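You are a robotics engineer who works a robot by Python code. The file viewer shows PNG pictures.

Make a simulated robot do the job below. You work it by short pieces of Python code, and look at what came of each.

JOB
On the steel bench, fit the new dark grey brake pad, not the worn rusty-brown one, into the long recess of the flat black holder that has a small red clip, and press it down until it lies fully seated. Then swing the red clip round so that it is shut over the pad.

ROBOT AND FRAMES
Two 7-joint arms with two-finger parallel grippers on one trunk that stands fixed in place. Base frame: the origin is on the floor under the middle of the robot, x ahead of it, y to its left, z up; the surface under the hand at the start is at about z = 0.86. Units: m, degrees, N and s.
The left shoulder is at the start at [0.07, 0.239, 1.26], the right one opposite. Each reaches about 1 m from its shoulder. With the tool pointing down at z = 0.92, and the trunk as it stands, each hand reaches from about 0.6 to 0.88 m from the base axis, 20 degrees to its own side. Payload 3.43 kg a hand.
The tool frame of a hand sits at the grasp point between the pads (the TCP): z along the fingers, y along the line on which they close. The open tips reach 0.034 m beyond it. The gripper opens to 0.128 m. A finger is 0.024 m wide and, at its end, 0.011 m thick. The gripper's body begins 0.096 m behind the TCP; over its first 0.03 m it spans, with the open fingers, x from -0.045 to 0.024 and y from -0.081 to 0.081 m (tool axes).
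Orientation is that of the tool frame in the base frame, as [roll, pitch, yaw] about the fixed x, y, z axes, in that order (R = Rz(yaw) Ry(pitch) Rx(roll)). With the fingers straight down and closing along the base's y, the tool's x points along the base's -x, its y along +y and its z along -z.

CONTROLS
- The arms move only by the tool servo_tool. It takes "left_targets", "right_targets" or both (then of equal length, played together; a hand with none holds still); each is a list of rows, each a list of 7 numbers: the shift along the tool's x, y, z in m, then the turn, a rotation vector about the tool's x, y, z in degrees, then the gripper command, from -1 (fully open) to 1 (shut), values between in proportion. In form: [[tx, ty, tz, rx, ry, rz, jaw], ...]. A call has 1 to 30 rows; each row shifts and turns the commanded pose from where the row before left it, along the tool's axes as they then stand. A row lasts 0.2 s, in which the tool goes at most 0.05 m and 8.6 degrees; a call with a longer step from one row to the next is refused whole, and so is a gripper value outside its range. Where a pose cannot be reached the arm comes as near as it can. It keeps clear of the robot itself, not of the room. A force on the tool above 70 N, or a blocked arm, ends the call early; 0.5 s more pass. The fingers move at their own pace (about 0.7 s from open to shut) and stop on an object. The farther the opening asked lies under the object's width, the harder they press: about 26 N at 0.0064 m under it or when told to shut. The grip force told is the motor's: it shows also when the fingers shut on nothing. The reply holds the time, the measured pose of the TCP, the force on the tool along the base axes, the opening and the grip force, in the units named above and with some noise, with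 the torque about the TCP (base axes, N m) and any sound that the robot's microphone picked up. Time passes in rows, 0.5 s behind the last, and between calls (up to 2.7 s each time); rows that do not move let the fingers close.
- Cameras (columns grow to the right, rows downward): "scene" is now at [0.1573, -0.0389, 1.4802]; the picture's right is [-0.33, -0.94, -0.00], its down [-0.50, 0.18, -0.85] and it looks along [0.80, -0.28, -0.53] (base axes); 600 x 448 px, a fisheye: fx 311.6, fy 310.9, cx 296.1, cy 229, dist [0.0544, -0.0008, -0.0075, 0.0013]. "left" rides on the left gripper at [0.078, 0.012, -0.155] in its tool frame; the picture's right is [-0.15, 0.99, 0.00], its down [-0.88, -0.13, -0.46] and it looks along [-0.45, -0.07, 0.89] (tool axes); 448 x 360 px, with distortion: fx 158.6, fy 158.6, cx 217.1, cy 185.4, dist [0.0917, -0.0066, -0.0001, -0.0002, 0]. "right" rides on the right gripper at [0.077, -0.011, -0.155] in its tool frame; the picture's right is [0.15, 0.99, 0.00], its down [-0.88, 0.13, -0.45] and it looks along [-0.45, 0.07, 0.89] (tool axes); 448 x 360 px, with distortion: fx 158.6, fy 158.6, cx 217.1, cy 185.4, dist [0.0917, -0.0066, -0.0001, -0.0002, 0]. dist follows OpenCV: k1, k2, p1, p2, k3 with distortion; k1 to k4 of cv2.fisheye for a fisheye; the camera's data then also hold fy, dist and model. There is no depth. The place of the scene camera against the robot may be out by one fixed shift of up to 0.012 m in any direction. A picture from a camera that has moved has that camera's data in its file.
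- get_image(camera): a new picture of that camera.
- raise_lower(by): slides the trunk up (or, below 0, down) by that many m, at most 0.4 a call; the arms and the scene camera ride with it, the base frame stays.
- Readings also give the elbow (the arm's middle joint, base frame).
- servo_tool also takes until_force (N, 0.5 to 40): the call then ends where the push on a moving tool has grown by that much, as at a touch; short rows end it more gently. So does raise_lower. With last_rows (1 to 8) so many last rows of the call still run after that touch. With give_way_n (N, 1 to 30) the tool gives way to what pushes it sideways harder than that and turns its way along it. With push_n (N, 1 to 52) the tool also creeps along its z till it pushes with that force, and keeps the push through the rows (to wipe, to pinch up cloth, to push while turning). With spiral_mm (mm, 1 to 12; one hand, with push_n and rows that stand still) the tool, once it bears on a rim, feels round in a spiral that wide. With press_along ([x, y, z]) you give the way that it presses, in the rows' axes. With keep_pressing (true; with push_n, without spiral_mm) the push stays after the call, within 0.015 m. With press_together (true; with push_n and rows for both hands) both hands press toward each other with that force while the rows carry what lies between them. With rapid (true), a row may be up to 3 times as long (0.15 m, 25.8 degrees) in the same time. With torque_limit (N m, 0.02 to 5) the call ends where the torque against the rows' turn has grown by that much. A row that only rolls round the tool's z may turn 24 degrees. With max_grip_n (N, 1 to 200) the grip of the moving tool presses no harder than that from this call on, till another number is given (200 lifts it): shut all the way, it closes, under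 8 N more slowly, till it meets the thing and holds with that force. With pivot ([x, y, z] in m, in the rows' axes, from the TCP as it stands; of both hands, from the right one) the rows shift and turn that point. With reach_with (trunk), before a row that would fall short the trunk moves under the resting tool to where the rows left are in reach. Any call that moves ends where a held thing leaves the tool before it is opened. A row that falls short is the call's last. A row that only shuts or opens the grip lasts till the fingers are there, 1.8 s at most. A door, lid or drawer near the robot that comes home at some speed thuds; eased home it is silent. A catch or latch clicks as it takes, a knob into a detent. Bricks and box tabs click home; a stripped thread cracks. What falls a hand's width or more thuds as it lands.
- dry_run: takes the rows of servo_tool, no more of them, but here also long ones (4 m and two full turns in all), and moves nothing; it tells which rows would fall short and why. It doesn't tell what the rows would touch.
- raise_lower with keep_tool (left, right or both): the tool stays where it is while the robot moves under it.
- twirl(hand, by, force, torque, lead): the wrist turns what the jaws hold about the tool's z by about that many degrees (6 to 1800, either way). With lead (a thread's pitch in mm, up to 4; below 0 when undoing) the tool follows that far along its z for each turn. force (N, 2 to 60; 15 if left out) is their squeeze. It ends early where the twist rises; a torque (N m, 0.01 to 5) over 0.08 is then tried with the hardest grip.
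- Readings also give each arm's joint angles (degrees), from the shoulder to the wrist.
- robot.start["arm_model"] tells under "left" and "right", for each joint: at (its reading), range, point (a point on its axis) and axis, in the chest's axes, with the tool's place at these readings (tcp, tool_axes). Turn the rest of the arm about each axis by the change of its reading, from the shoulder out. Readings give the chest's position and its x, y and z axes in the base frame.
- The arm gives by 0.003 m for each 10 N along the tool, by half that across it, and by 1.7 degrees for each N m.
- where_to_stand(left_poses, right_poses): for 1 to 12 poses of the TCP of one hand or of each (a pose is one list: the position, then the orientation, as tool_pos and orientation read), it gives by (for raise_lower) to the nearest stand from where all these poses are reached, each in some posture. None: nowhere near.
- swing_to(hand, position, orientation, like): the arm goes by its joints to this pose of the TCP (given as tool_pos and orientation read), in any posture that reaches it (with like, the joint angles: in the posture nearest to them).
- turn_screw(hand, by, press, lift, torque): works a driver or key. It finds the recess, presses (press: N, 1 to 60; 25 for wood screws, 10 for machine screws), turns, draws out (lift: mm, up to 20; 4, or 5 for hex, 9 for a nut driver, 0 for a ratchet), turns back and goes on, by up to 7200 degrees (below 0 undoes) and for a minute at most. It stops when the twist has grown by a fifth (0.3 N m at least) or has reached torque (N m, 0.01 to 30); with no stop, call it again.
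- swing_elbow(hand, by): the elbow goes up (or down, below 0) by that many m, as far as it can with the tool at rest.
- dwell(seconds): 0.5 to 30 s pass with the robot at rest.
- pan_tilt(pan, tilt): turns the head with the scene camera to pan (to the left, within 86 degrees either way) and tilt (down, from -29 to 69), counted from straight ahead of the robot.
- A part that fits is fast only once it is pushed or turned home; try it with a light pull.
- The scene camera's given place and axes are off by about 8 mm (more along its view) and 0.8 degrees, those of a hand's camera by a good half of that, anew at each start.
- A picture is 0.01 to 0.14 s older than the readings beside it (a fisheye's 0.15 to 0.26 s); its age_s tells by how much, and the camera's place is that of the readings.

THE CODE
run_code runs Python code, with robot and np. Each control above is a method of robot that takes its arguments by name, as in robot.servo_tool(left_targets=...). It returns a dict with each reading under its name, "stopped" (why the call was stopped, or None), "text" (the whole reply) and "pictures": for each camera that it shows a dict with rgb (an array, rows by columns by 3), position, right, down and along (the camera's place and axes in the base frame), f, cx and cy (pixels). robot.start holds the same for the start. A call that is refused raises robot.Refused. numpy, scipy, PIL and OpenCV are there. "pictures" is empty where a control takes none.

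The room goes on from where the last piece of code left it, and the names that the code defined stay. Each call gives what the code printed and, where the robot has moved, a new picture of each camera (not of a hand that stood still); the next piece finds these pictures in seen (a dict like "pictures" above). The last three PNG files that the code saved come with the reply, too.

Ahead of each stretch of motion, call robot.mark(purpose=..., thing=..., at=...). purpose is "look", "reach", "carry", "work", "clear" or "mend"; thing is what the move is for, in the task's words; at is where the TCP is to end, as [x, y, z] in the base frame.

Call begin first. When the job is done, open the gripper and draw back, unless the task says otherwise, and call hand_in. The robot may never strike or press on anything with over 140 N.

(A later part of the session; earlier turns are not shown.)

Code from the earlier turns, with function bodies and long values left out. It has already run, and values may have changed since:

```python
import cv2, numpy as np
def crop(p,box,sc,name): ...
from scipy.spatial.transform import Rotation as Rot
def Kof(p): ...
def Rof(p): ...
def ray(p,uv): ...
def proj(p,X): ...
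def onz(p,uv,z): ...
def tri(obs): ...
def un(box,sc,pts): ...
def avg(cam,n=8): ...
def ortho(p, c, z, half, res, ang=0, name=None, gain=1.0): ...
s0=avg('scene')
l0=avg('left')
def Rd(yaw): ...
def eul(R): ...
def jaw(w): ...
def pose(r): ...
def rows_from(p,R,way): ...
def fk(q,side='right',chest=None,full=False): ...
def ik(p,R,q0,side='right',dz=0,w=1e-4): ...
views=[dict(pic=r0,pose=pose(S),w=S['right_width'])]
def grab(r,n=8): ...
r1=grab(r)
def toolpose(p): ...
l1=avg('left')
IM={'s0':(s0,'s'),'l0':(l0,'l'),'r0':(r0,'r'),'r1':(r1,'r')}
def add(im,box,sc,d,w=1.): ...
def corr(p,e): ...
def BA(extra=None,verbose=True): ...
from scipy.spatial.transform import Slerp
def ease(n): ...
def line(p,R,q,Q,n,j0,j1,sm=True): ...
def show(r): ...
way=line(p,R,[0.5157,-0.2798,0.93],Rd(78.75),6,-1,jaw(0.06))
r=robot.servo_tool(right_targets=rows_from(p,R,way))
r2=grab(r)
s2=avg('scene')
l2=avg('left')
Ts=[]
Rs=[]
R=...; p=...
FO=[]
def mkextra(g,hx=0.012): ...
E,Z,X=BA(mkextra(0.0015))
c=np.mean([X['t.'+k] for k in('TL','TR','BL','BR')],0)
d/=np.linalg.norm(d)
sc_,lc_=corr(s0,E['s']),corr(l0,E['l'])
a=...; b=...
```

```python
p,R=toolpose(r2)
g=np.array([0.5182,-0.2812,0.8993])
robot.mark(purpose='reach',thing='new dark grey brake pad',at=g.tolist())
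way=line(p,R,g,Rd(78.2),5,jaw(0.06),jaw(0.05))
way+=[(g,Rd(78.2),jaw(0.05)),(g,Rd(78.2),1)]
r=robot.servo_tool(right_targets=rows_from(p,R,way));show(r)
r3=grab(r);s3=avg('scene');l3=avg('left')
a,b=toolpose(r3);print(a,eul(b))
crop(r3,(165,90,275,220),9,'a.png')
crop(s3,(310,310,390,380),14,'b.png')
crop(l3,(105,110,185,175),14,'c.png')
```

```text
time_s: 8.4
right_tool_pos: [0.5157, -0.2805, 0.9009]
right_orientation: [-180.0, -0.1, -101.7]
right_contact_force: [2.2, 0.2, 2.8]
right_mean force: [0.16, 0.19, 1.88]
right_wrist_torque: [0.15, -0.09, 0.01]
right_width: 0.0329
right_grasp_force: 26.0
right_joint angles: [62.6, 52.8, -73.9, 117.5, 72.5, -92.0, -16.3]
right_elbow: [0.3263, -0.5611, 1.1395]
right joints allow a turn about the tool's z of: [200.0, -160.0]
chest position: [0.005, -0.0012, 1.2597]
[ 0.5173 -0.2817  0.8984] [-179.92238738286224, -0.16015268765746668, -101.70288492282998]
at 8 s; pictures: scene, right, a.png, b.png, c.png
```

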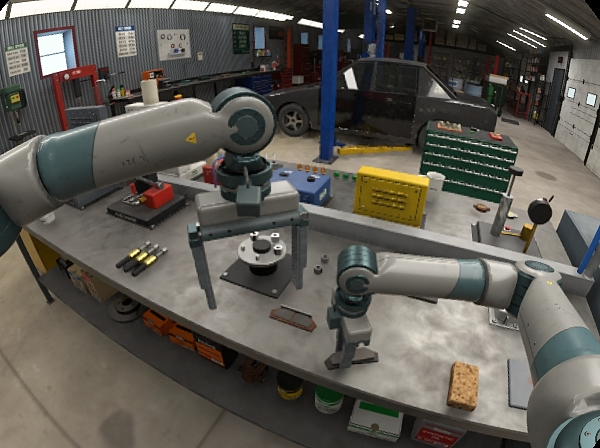

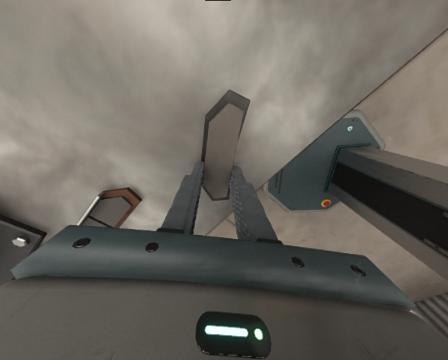

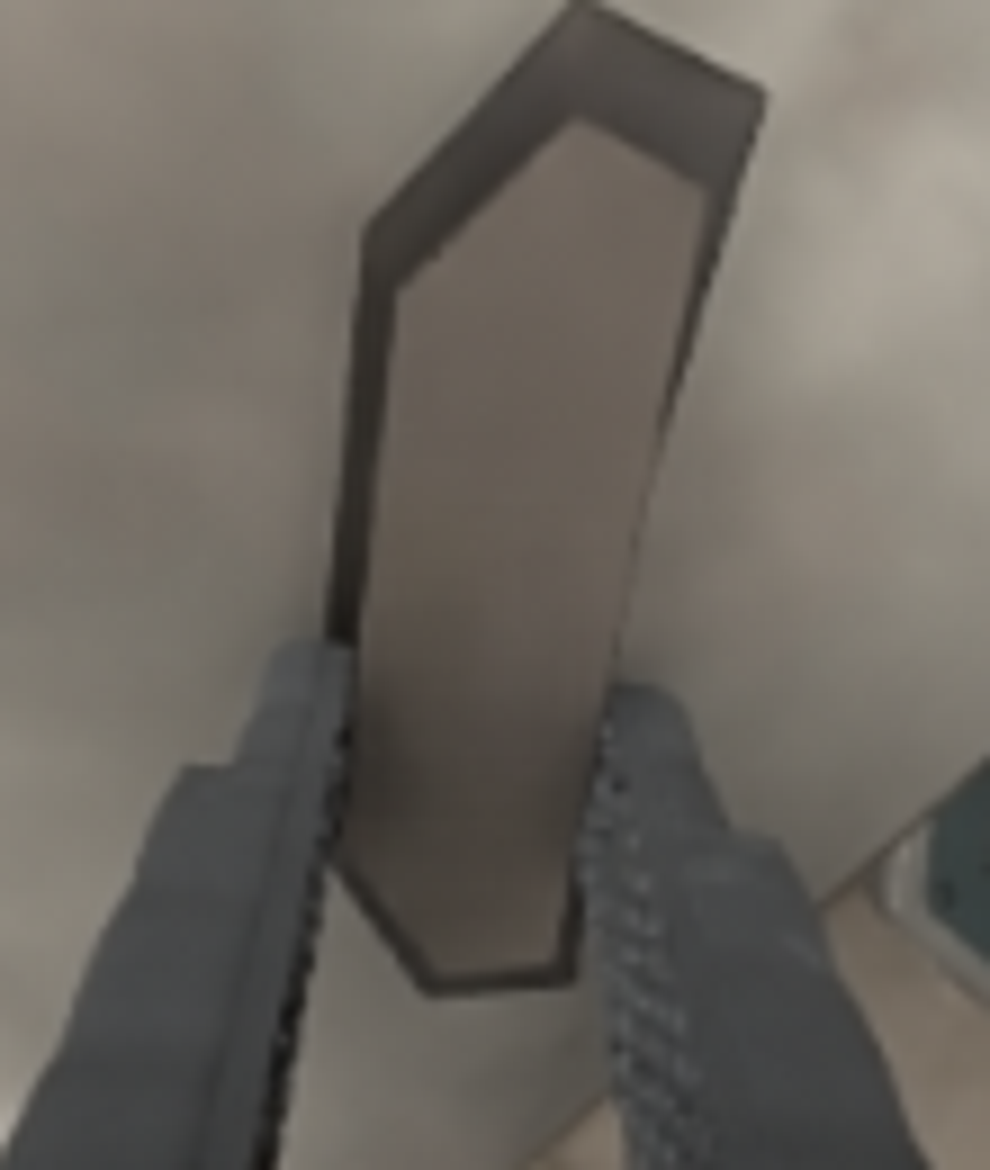

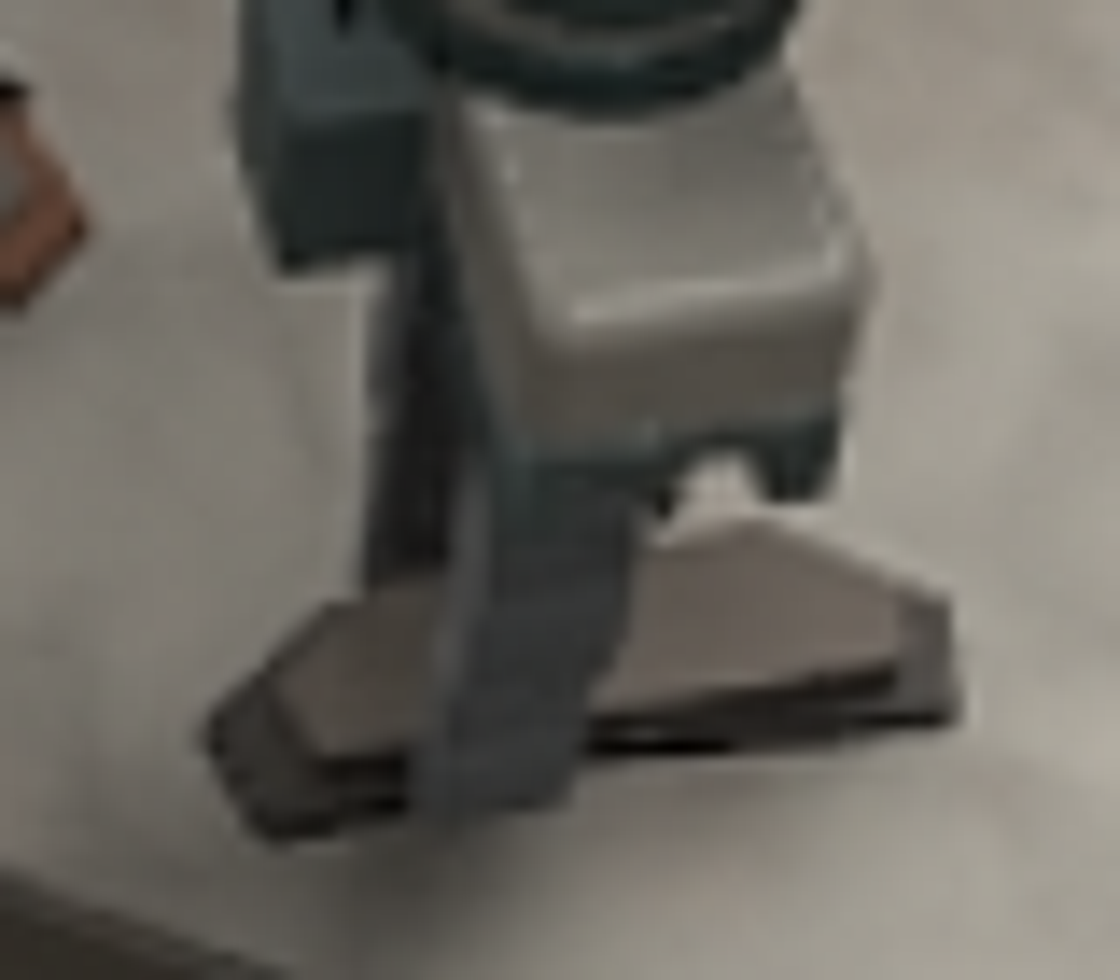

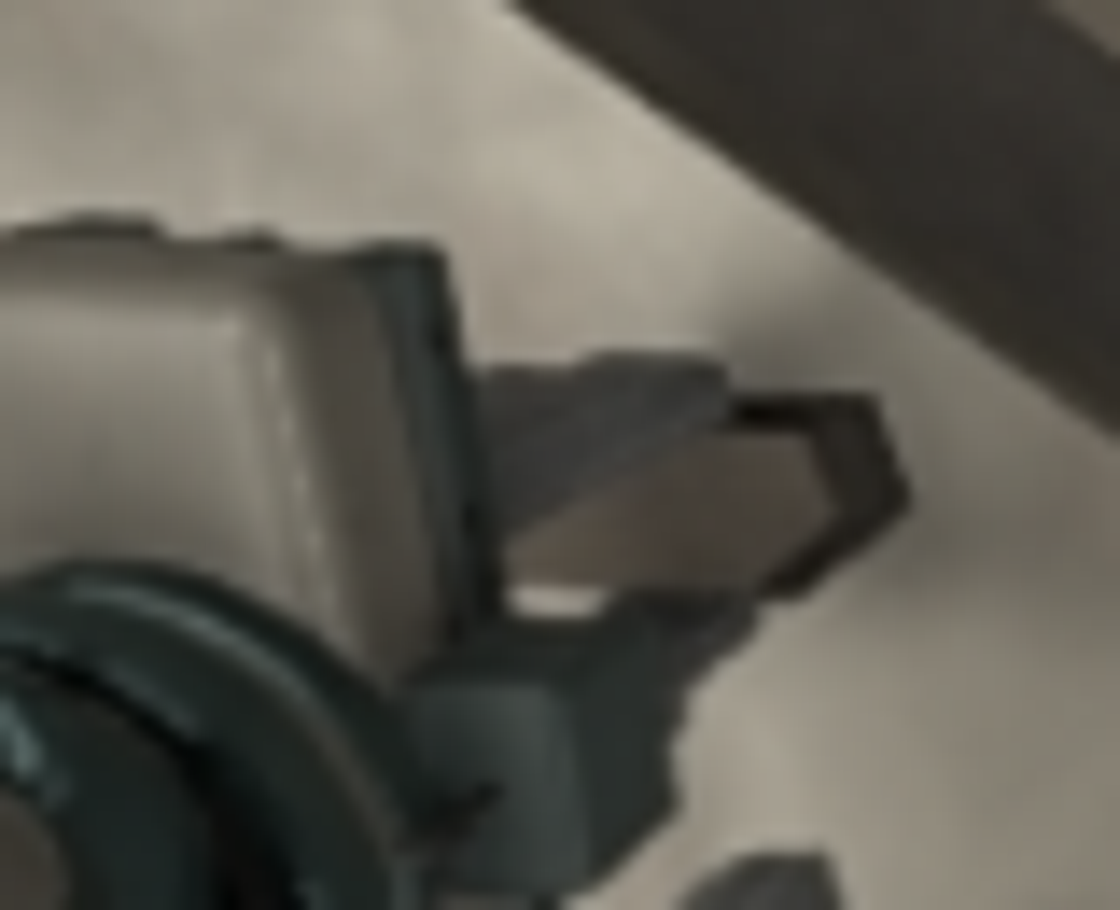

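```python
from math import comb
def bez(ctrl,R,Q,n,j0,j1,r0=0.,r1=1.,ja=0.,jb=1.):
    ctrl=np.array(ctrl,float);m=len(ctrl)-1;t=np.linspace(0,1,400)
    C=sum(comb(m,i)*((1-t)**(m-i)*t**i)[:,None]*ctrl[i] for i in range(m+1))
    L=np.r_[0,np.cumsum(np.linalg.norm(np.diff(C,axis=0),axis=1))];L/=L[-1]
    sl=Slerp([0,1],Rot.concatenate([R,Q]))
    return [(np.array([np.interp(s,L,C[:,k]) for k in range(3)]),sl(np.clip((s-r0)/(r1-r0),0,1)),j0+(j1-j0)*np.clip((s-ja)/(jb-ja),0,1)) for s in ease(n)]
nH=np.array([1,-1,0])/2**.5;uH=np.array([-1,-1,0])/2**.5
p,R=toolpose(r3)
t=np.array([0.716,-0.5724,0.955])-0.055*nH
way=bez([p,p+[0,0,0.09],t+[-0.09,0.13,0.02],t],R,Rd(45),16,1,1,0.08,1)
rows=rows_from(p,R,way)
d=robot.dry_run(right_targets=rows+rows_from(t,Rd(45),[(np.array([0.716,-0.5724,0.93]),Rd(45),1),(np.array([0.716,-0.5724,0.905]),Rd(45),1)]));print(d['text'],d.keys())
print(np.array([w[0] for w in way]))
```

```text
every row is in reach dict_keys(['stopped', 'text', 'every row is in reach', 'pictures'])
[[ 0.5173 -0.2817  0.9021]
 [ 0.5179 -0.2828  0.9127]
 [ 0.5207 -0.2875  0.9283]
 [ 0.5275 -0.2992  0.9448]
 [ 0.5387 -0.3181  0.9575]
 [ 0.5528 -0.3415  0.9651]
 [ 0.5686 -0.3672  0.9687]
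 [ 0.5851 -0.3938  0.9696]
 [ 0.6019 -0.4202  0.9687]
 [ 0.6183 -0.4457  0.9666]
 [ 0.6338 -0.4693  0.964 ]
 [ 0.6478 -0.4904  0.9613]
 [ 0.6597 -0.5081  0.9588]
 [ 0.669  -0.5217  0.9568]
 [ 0.675  -0.5304  0.9555]
 [ 0.6771 -0.5335  0.955 ]]
at 8 s; pictures: scene
```

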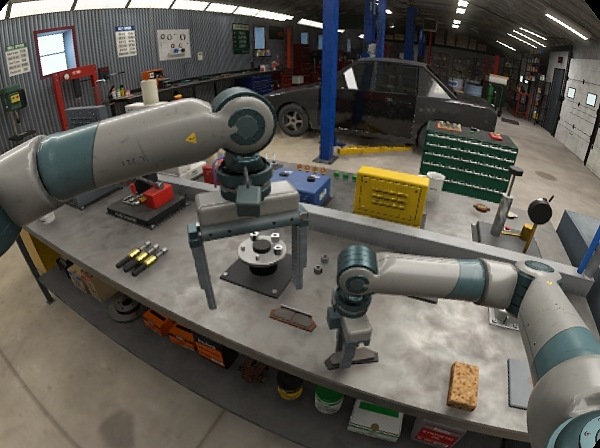

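```python
robot.mark(purpose='carry',thing='new dark grey brake pad',at=[0.716,-0.5724,0.912])
r=robot.servo_tool(right_targets=rows);show(r)
r4=grab(r);s4=avg('scene');l4=avg('left')
a,b=toolpose(r4);print(a,eul(b))
def cropg(p,box,sc,name,gam=0.6):
    q=dict(p);q['rgb']=(255*(p['rgb']/255.)**gam).astype(np.uint8);crop(q,box,sc,name)
cropg(r4,(105,45,275,220),7,'a.png')
ortho(corr(r4,E['r']),(0.6955,-0.5815),0.878,(0.13,0.09),0.0002,ang=-45,name='b.png',gain=2)
```

```text
time_s: 12.3
right_tool_pos: [0.6763, -0.5323, 0.957]
right_orientation: [179.9, 0.0, -135.0]
right_contact_force: [-0.3, -0.4, -3.1]
right_wrist_torque: [0.09, -0.06, -0.01]
right_width: 0.0329
right_grasp_force: 26.2
right_joint angles: [71.9, 54.3, -67.8, 68.8, 77.6, -92.7, -32.9]
right_elbow: [0.3373, -0.5697, 1.1893]
right joints allow a turn about the tool's z of: [210.0, -140.0]
chest position: [0.0062, -0.0031, 1.2595]
[ 0.6772 -0.533   0.9554] [179.8329288198939, 0.10160496224711284, -135.0369058795651]
at 12 s; pictures: scene, right, a.png, b.png
```

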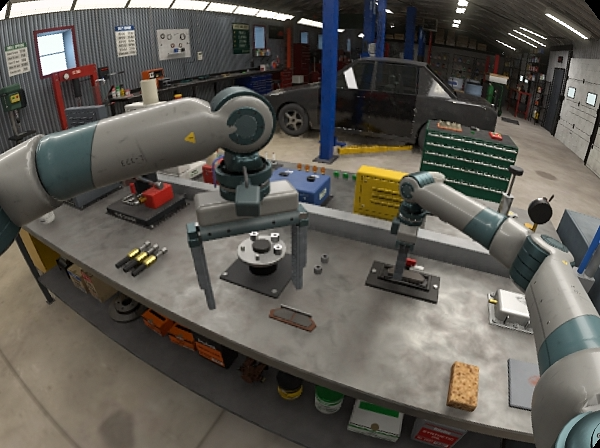

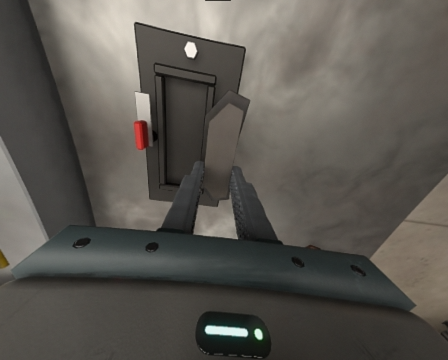

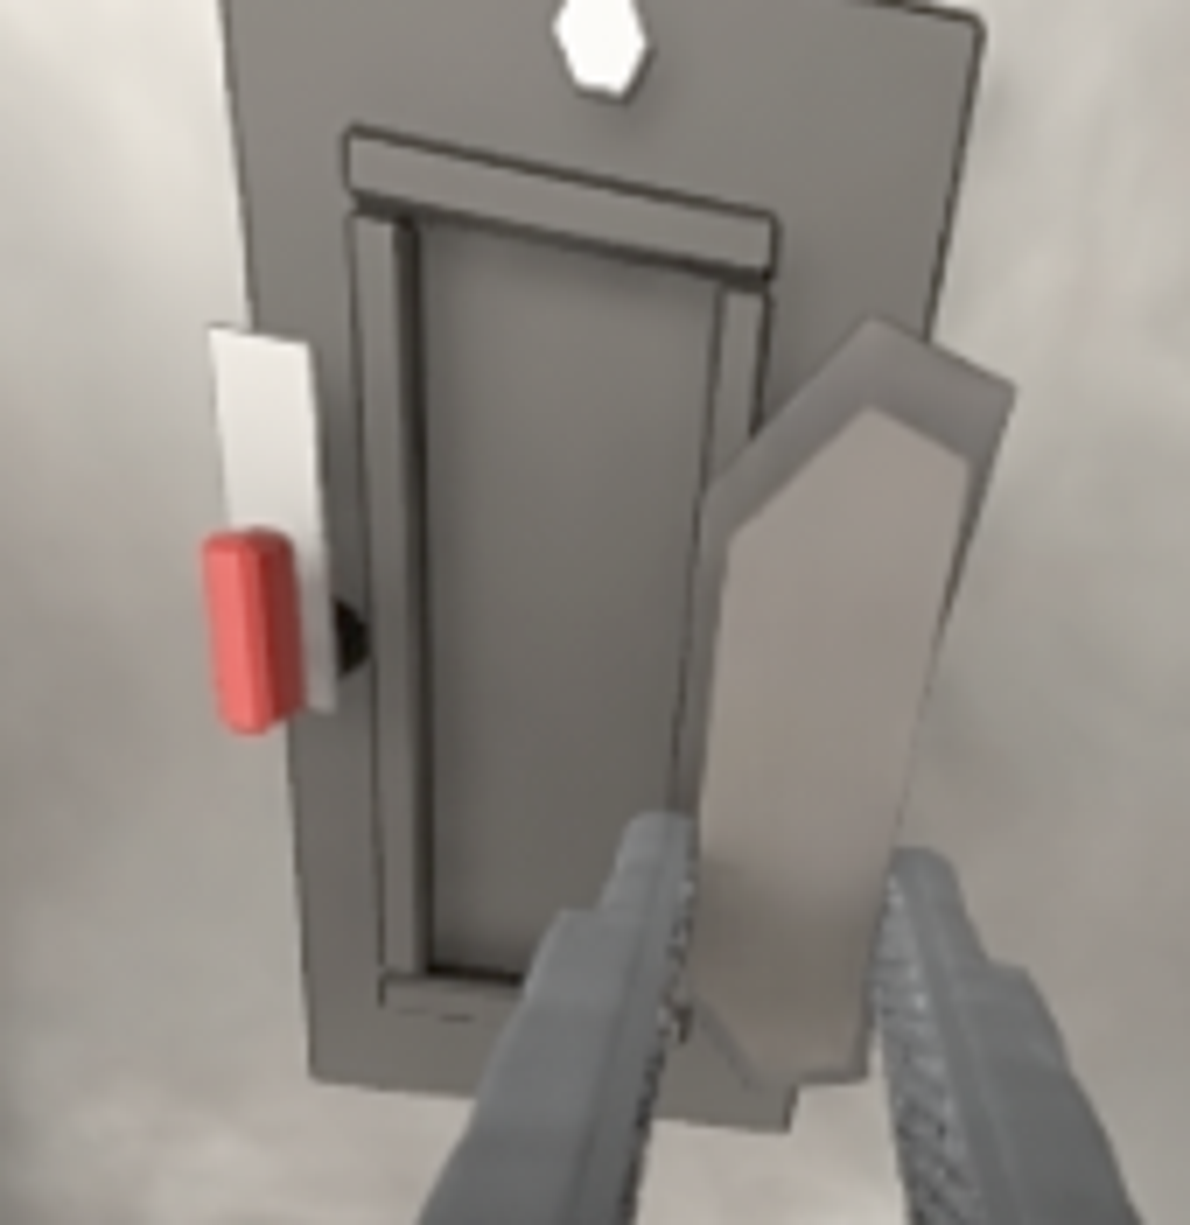

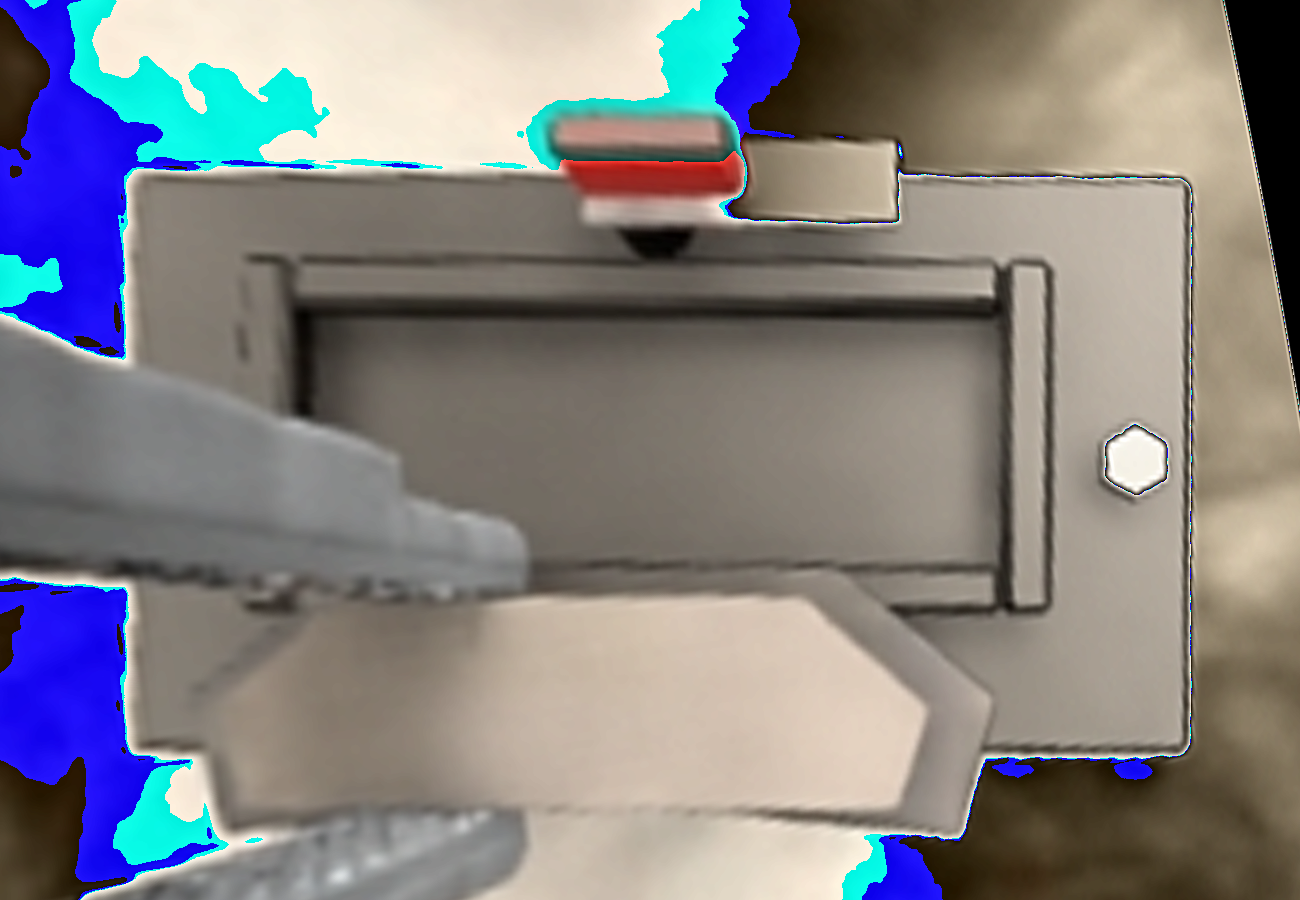

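```python
cropg(r4,(125,15,265,125),10,'a.png')
cropg(r4,(125,110,265,215),10,'b.png')
cropg(s4,(355,245,455,315),12,'c.png')
```

```text
at 12 s; pictures: a.png, b.png, c.png
```

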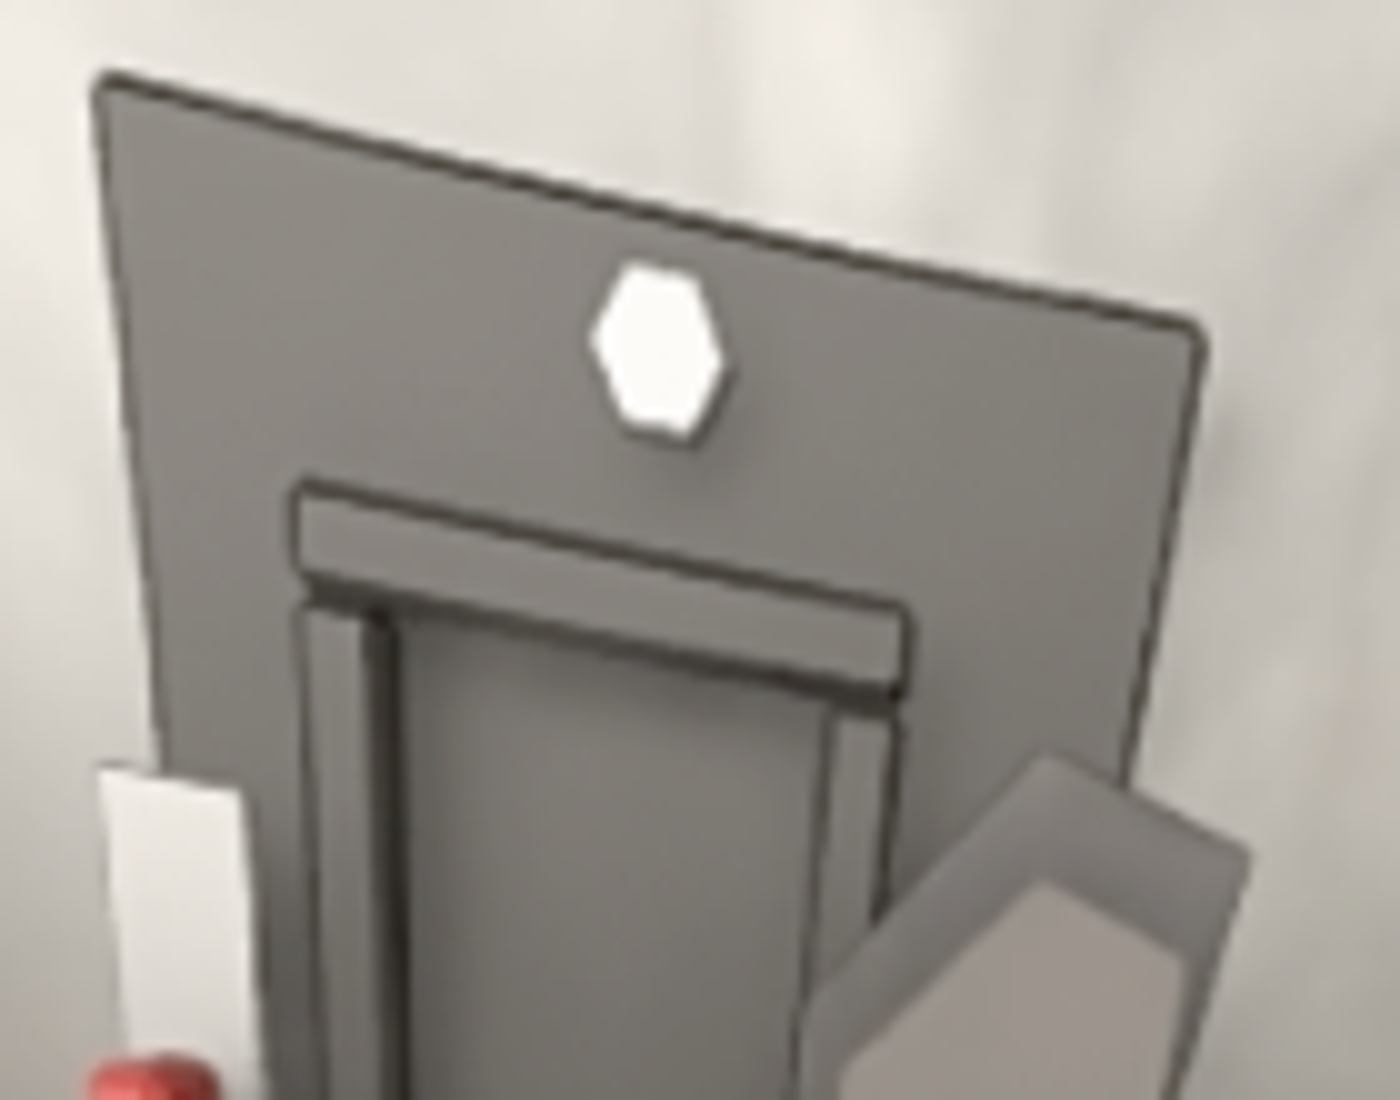

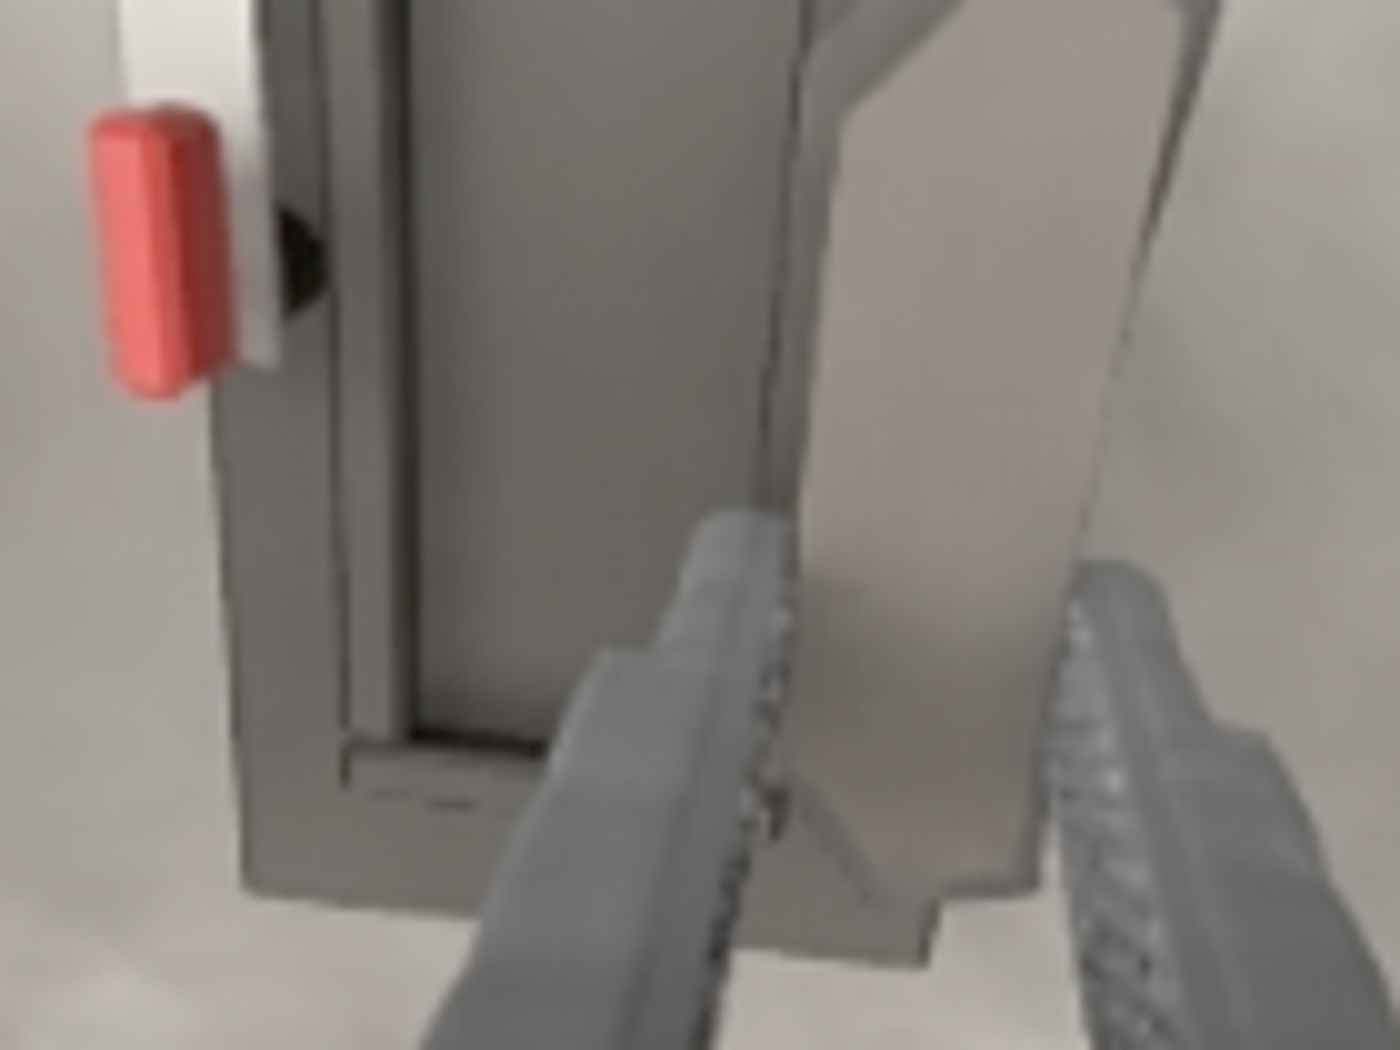

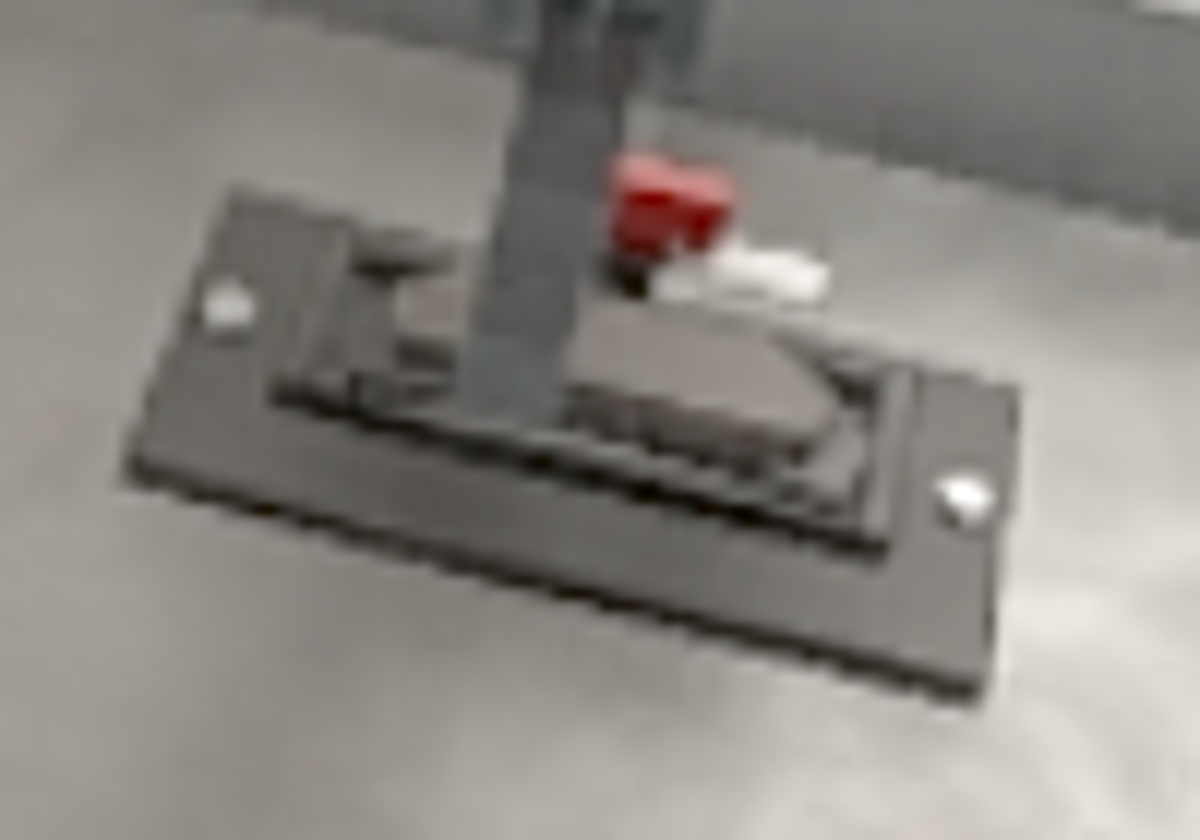

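```python
IM['r4']=(r4,'r')
A_=(125,15);B_=(125,110)
add('r4',A_,10,{'h.FR':(90,68),'h.NR':(1211,320),'bo.R':(657,348)})
add('r4',B_,10,{'h.FL':(243,892),'h.NL':(927,969)})
E,Z,X=BA(mkextra(0.0015))
c4=corr(r4,E['r'])
O=np.array([0.6955,-0.5815,0]);MH=np.stack([uH,nH,[0,0,1]],1)
def H(x): return (np.array(x)-O)@MH
for k in ['h.FL','h.FR','h.NL','h.NR']: print(k,H(X[k]))
zr=Z['h']+0.008
outer=np.r_[onz(c4,un(A_,10,[(291,478),(914,604)]),zr),onz(c4,un(B_,10,[(343,790),(778,838)]),zr)]
print('outer',H(outer),H(outer).mean(0))
print('floor',H(onz(c4,un(A_,10,[(398,622),(826,706)]),Z['h'])),H(onz(c4,un(B_,10,[(421,728),(760,450)]),Z['h'])))
t4,R4=toolpose(r4);t3,R3=toolpose(r3);dz=t4[2]-t3[2]
pp=np.r_[onz(c4,un(A_,10,[(1048,745),(1254,853)]),Z['p']+dz),onz(c4,un(B_,10,[(1036,890),(806,55)]),Z['p']+dz)]
print('plate MR,BR,BL,TR in tool',R4.inv().apply(pp-t4))
pt=np.r_[onz(c4,un(A_,10,[(1043,879),(1187,962)]),Z['t']+dz),onz(c4,un(B_,10,[(842,120)]),Z['t']+dz)]
print('top MR,BR,TR in tool',R4.inv().apply(pt-t4))
c3=corr(r3,E['r'])
print('r3 plate MR,BR,BL,TR,ML',R3.inv().apply(onz(c3,un((165,90),9,[(583,-5),(769,93),(573,984),(364,230),(424,999)]),Z['p'])-t3))
for k in ['MR','BR','BL','TR','ML','TL']: print(k,R3.inv().apply(X['p.'+k]-t3),R3.inv().apply(X['t.'+k]-t3))
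sc_,lc_=corr(s0,E['s']),corr(l0,E['l'])
for k,(a,b,c) in {'red topL':((617,160),(448,733),(143,395)),'red topR':((733,187),(322,686),(122,120)),'white tip':((822,275),(272,584),(169,-170))}.items():
    x,e=tri([(sc_,un((355,245),12,a)),(lc_,un((30,170),12,b))]+[(c4,un(B_,10,c))]*4);print(k,H(x),np.round(e,4))
```

```text
rms 0.6778512619080672 max 2.9396659146713944
s [-2.8092 -5.3896 -5.6519] [0.2291 0.6949 0.6205] sd [2.408  3.2169 2.6344] [0.2147 0.1634 0.147 ]
l [0.8657 2.1576 0.6472] [-0.1497 -0.0368  0.4604] sd [1.1539 1.6991 1.8356] [0.1888 0.1401 0.1163]
r [ 0.2956 -2.6509  5.1326] [-0.2988 -0.0965  0.1442] sd [0.4356 0.4507 0.6299] [0.0937 0.0812 0.1038]
{'bo': (0.8764, 0.0014), 'h': (0.8691, 0.001), 'hb': (0.8758, 0.0015), 'n': (0.8818, 0.0101), 'p': (0.8618, 0.0008), 't': (0.8733, 0.0008)}
bo.L [ 0.7631 -0.5115  0.8764]
bo.R [ 0.6254 -0.6495  0.8764]
h.FL [ 0.8144 -0.5456  0.8691]
h.FR [ 0.6586 -0.7     0.8691]
h.NL [ 0.7295 -0.4605  0.8691]
h.NR [ 0.5746 -0.6159  0.8691]
hb.x [ 0.7887 -0.1973  0.8758]
n.x [ 0.8384 -0.354   0.8818]
p.BL [ 0.5043 -0.2375  0.8618]
p.BR [ 0.4795 -0.3564  0.8618]
p.ML [ 0.5275 -0.2362  0.8618]
p.MR [ 0.5003 -0.3671  0.8618]
p.TL [ 0.5431 -0.2672  0.8618]
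p.TR [ 0.5267 -0.3455  0.8618]
p.oBL [ 0.7119 -0.1584  0.8618]
p.oBR [ 0.6262 -0.2436  0.8618]
p.oMR [ 0.6381 -0.2639  0.8618]
t.BL [ 0.5079 -0.2492  0.8733]
t.BR [ 0.4876 -0.3477  0.8733]
t.ML [ 0.5254 -0.2483  0.8733]
t.MR [ 0.5019 -0.3558  0.8733]
t.TL [ 0.537  -0.2711  0.8733]
t.TR [ 0.5229 -0.3394  0.8733]
h.FL [-0.1094  0.0587  0.8691]
h.FR [0.1099 0.0577 0.8691]
h.NL [-0.1096 -0.0615  0.8691]
h.NR [ 0.1098 -0.0612  0.8691]
outer [[ 0.0801  0.0378  0.8771]
 [ 0.0803 -0.0322  0.8771]
 [-0.0819  0.0388  0.8771]
 [-0.0811 -0.0318  0.8771]] [-0.0006  0.0032  0.8771]
floor [[ 0.0698  0.0289  0.8691]
 [ 0.0698 -0.0226  0.8691]] [[-0.0731  0.0287  0.8691]
 [-0.018  -0.0222  0.8691]]
plate MR,BR,BL,TR in tool [[ 0.0883  0.0001  0.0364]
 [ 0.0822  0.0226  0.0364]
 [-0.0381  0.0217  0.0367]
 [ 0.0622 -0.0212  0.0364]]
top MR,BR,TR in tool [[ 0.0771  0.001   0.0249]
 [ 0.0721  0.0164  0.0249]
 [ 0.0577 -0.0163  0.0249]]
r3 plate MR,BR,BL,TR,ML [[ 0.0883  0.0001  0.0368]
 [ 0.0822  0.0227  0.0367]
 [-0.0385  0.0219  0.0364]
 [ 0.0621 -0.0214  0.0367]
 [-0.0445 -0.0006  0.0364]]
MR [ 0.087  -0.0006  0.0368] [0.0757 0.     0.0252]
BR [0.0807 0.0219 0.0367] [0.0706 0.0157 0.0252]
BL [-0.0407  0.0217  0.0364] [-0.03    0.0158  0.0249]
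TR [ 0.0605 -0.0221  0.0367] [ 0.0553 -0.0172  0.0252]
ML [-0.0467 -0.0008  0.0364] [-0.0344 -0.0012  0.0249]
TL [-0.0195 -0.0223  0.0365] [-0.0144 -0.0171  0.025 ]
red topL [-0.0079  0.0471  0.9164] [0.0013 0.0008 0.0001 0.0001 0.0001 0.0001]
red topR [0.0221 0.0465 0.9163] [0.0009 0.0009 0.0004 0.0004 0.0004 0.0004]
white tip [0.0498 0.0468 0.8957] [0.001  0.0008 0.0001 0.0001 0.0001 0.0001]
at 12 s; pictures: none, as the robot has not moved
```

```python
def W(u,n,z): return O+MH@np.array([u,n,z])
p,R=toolpose(r4)
t=W(-0.0224,0.0034,0.926)
robot.mark(purpose='carry',thing='new dark grey brake pad',at=W(-0.0224,0.0034,0.911).tolist())
way=bez([p,W(-0.0224,0.0034,0.953),t],R,Rd(45.15),7,1,1)
r=robot.servo_tool(right_targets=rows_from(p,R,way));show(r)
r5=grab(r)
a,b=toolpose(r5);print(H(a),eul(b))
cropg(r5,(150,50,290,220),7,'a.png')
c5=corr(r5,E['r'])
ortho(c5,O,0.877,(0.13,0.09),0.0002,ang=-45,name='b.png',gain=2.)
```

```text
time_s: 14.7
right_tool_pos: [0.7124, -0.5676, 0.9273]
right_orientation: [-180.0, -0.3, -135.1]
right_contact_force: [-0.3, -0.2, -3.2]
right_wrist_torque: [0.03, -0.06, -0.04]
right_width: 0.0329
right_grasp_force: 26.0
right_joint angles: [72.8, 47.5, -68.1, 50.0, 75.1, -89.3, -44.6]
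right_elbow: [0.373, -0.5365, 1.1826]
right joints allow a turn about the tool's z of: [220.0, -120.0]
chest position: [0.0065, -0.0031, 1.2595]
[-0.022  0.003  0.925] [179.98929835617415, -0.28507779620496454, -135.09414172430024]
at 15 s; pictures: scene, right, a.png, b.png
```

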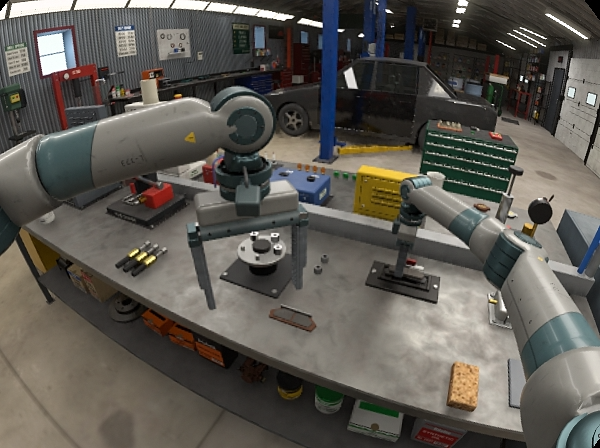

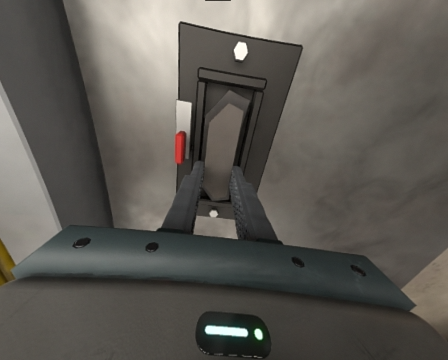

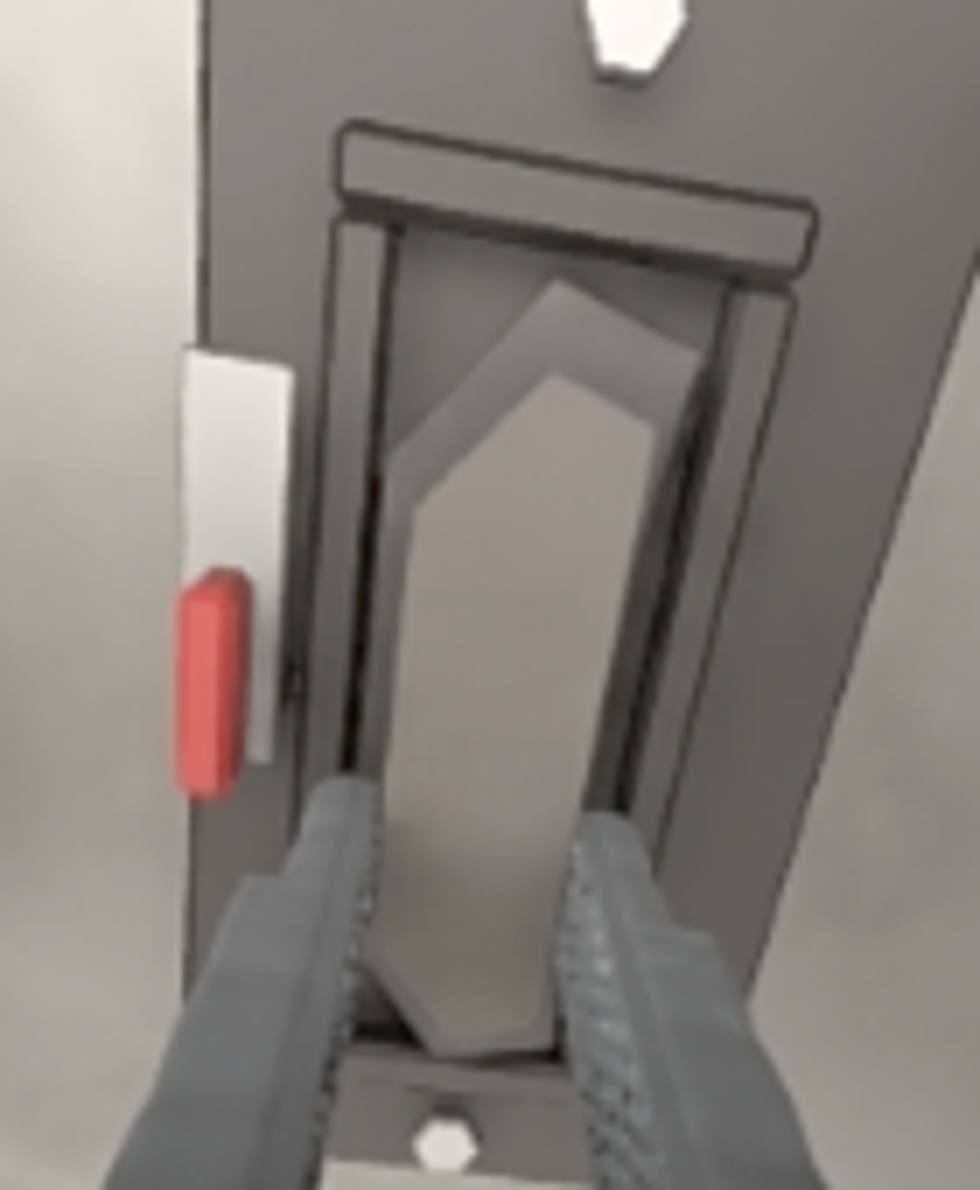

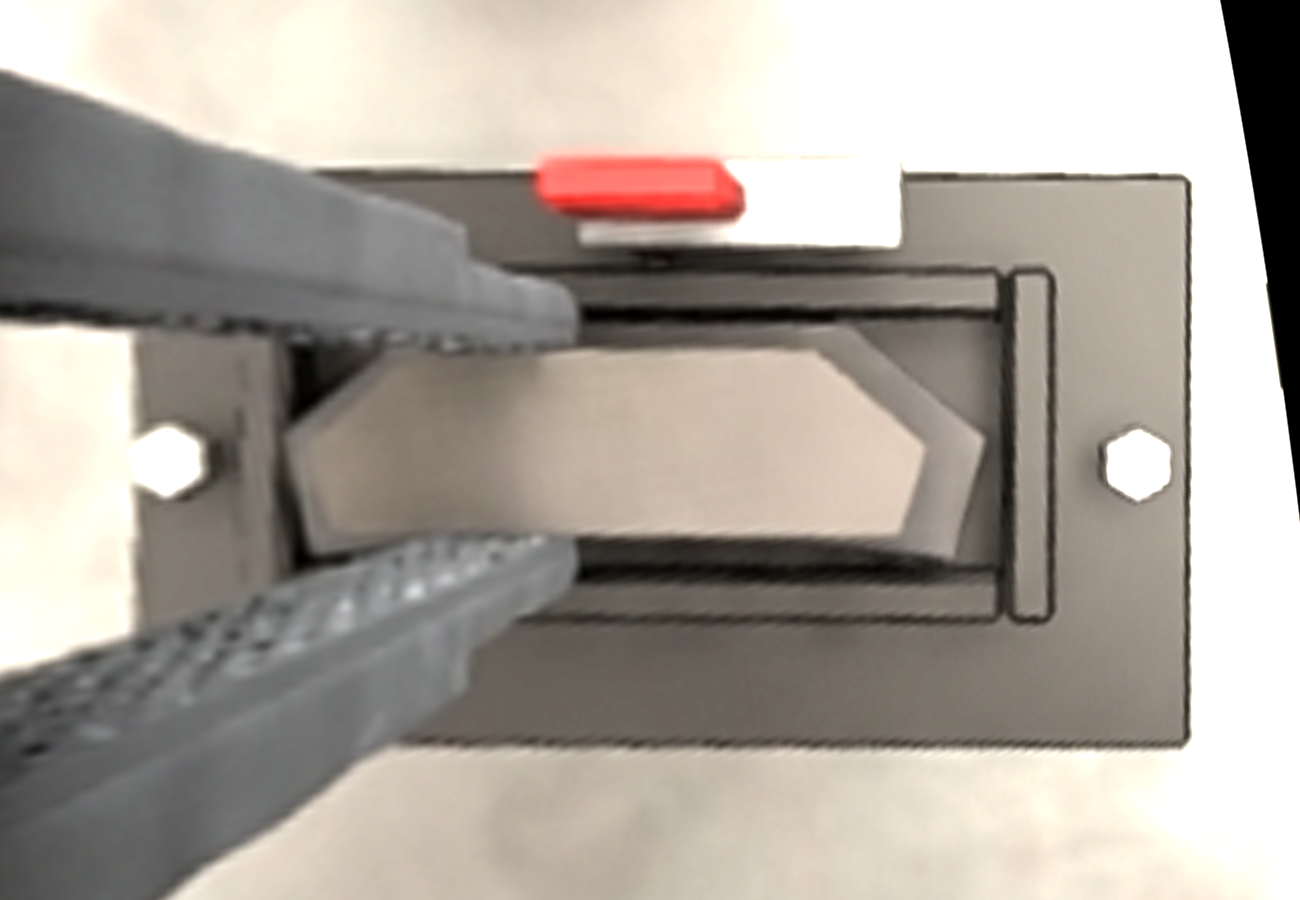

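```python
p,R=toolpose(r5)
t=W(-0.0228,0.0033,0.905)
way=line(p,R,t,Rd(45.0),8,1,1,sm=False)
r=robot.servo_tool(right_targets=rows_from(p,R,way),until_force=8);show(r);print(r['stopped'])
r6=grab(r)
a,b=toolpose(r6);print(H(a),eul(b))
cropg(r6,(150,50,290,220),7,'a.png')
c6=corr(r6,E['r'])
ortho(c6,O,0.877,(0.13,0.09),0.0002,ang=-45,name='b.png',gain=2.)
```

```text
time_s: 16.6
right_tool_pos: [0.7133, -0.5676, 0.9177]
right_orientation: [180.0, -0.3, -135.0]
right_contact_force: [-0.1, -0.4, 0.0]
right_wrist_torque: [0.04, -0.07, -0.02]
right_width: 0.0329
right_grasp_force: 26.3
right_joint angles: [72.0, 47.1, -67.8, 49.3, 74.8, -88.6, -44.9]
right_elbow: [0.3716, -0.534, 1.1742]
right joints allow a turn about the tool's z of: [220.0, -120.0]
chest position: [0.0061, -0.0031, 1.2593]
stopped in row 7 (right hand): the force on the tool changed by as much as was asked; the commanded pose now lies on the row's line, as far along as the tool got
stopped in row 7 (right hand): the force on the tool changed by as much as was asked; the commanded pose now lies on the row's line, as far along as the tool got
[-0.0225  0.003   0.9172] [179.99125610731048, -0.28053334470288405, -134.99421396166034]
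at 17 s; pictures: scene, right, a.png, b.png
```

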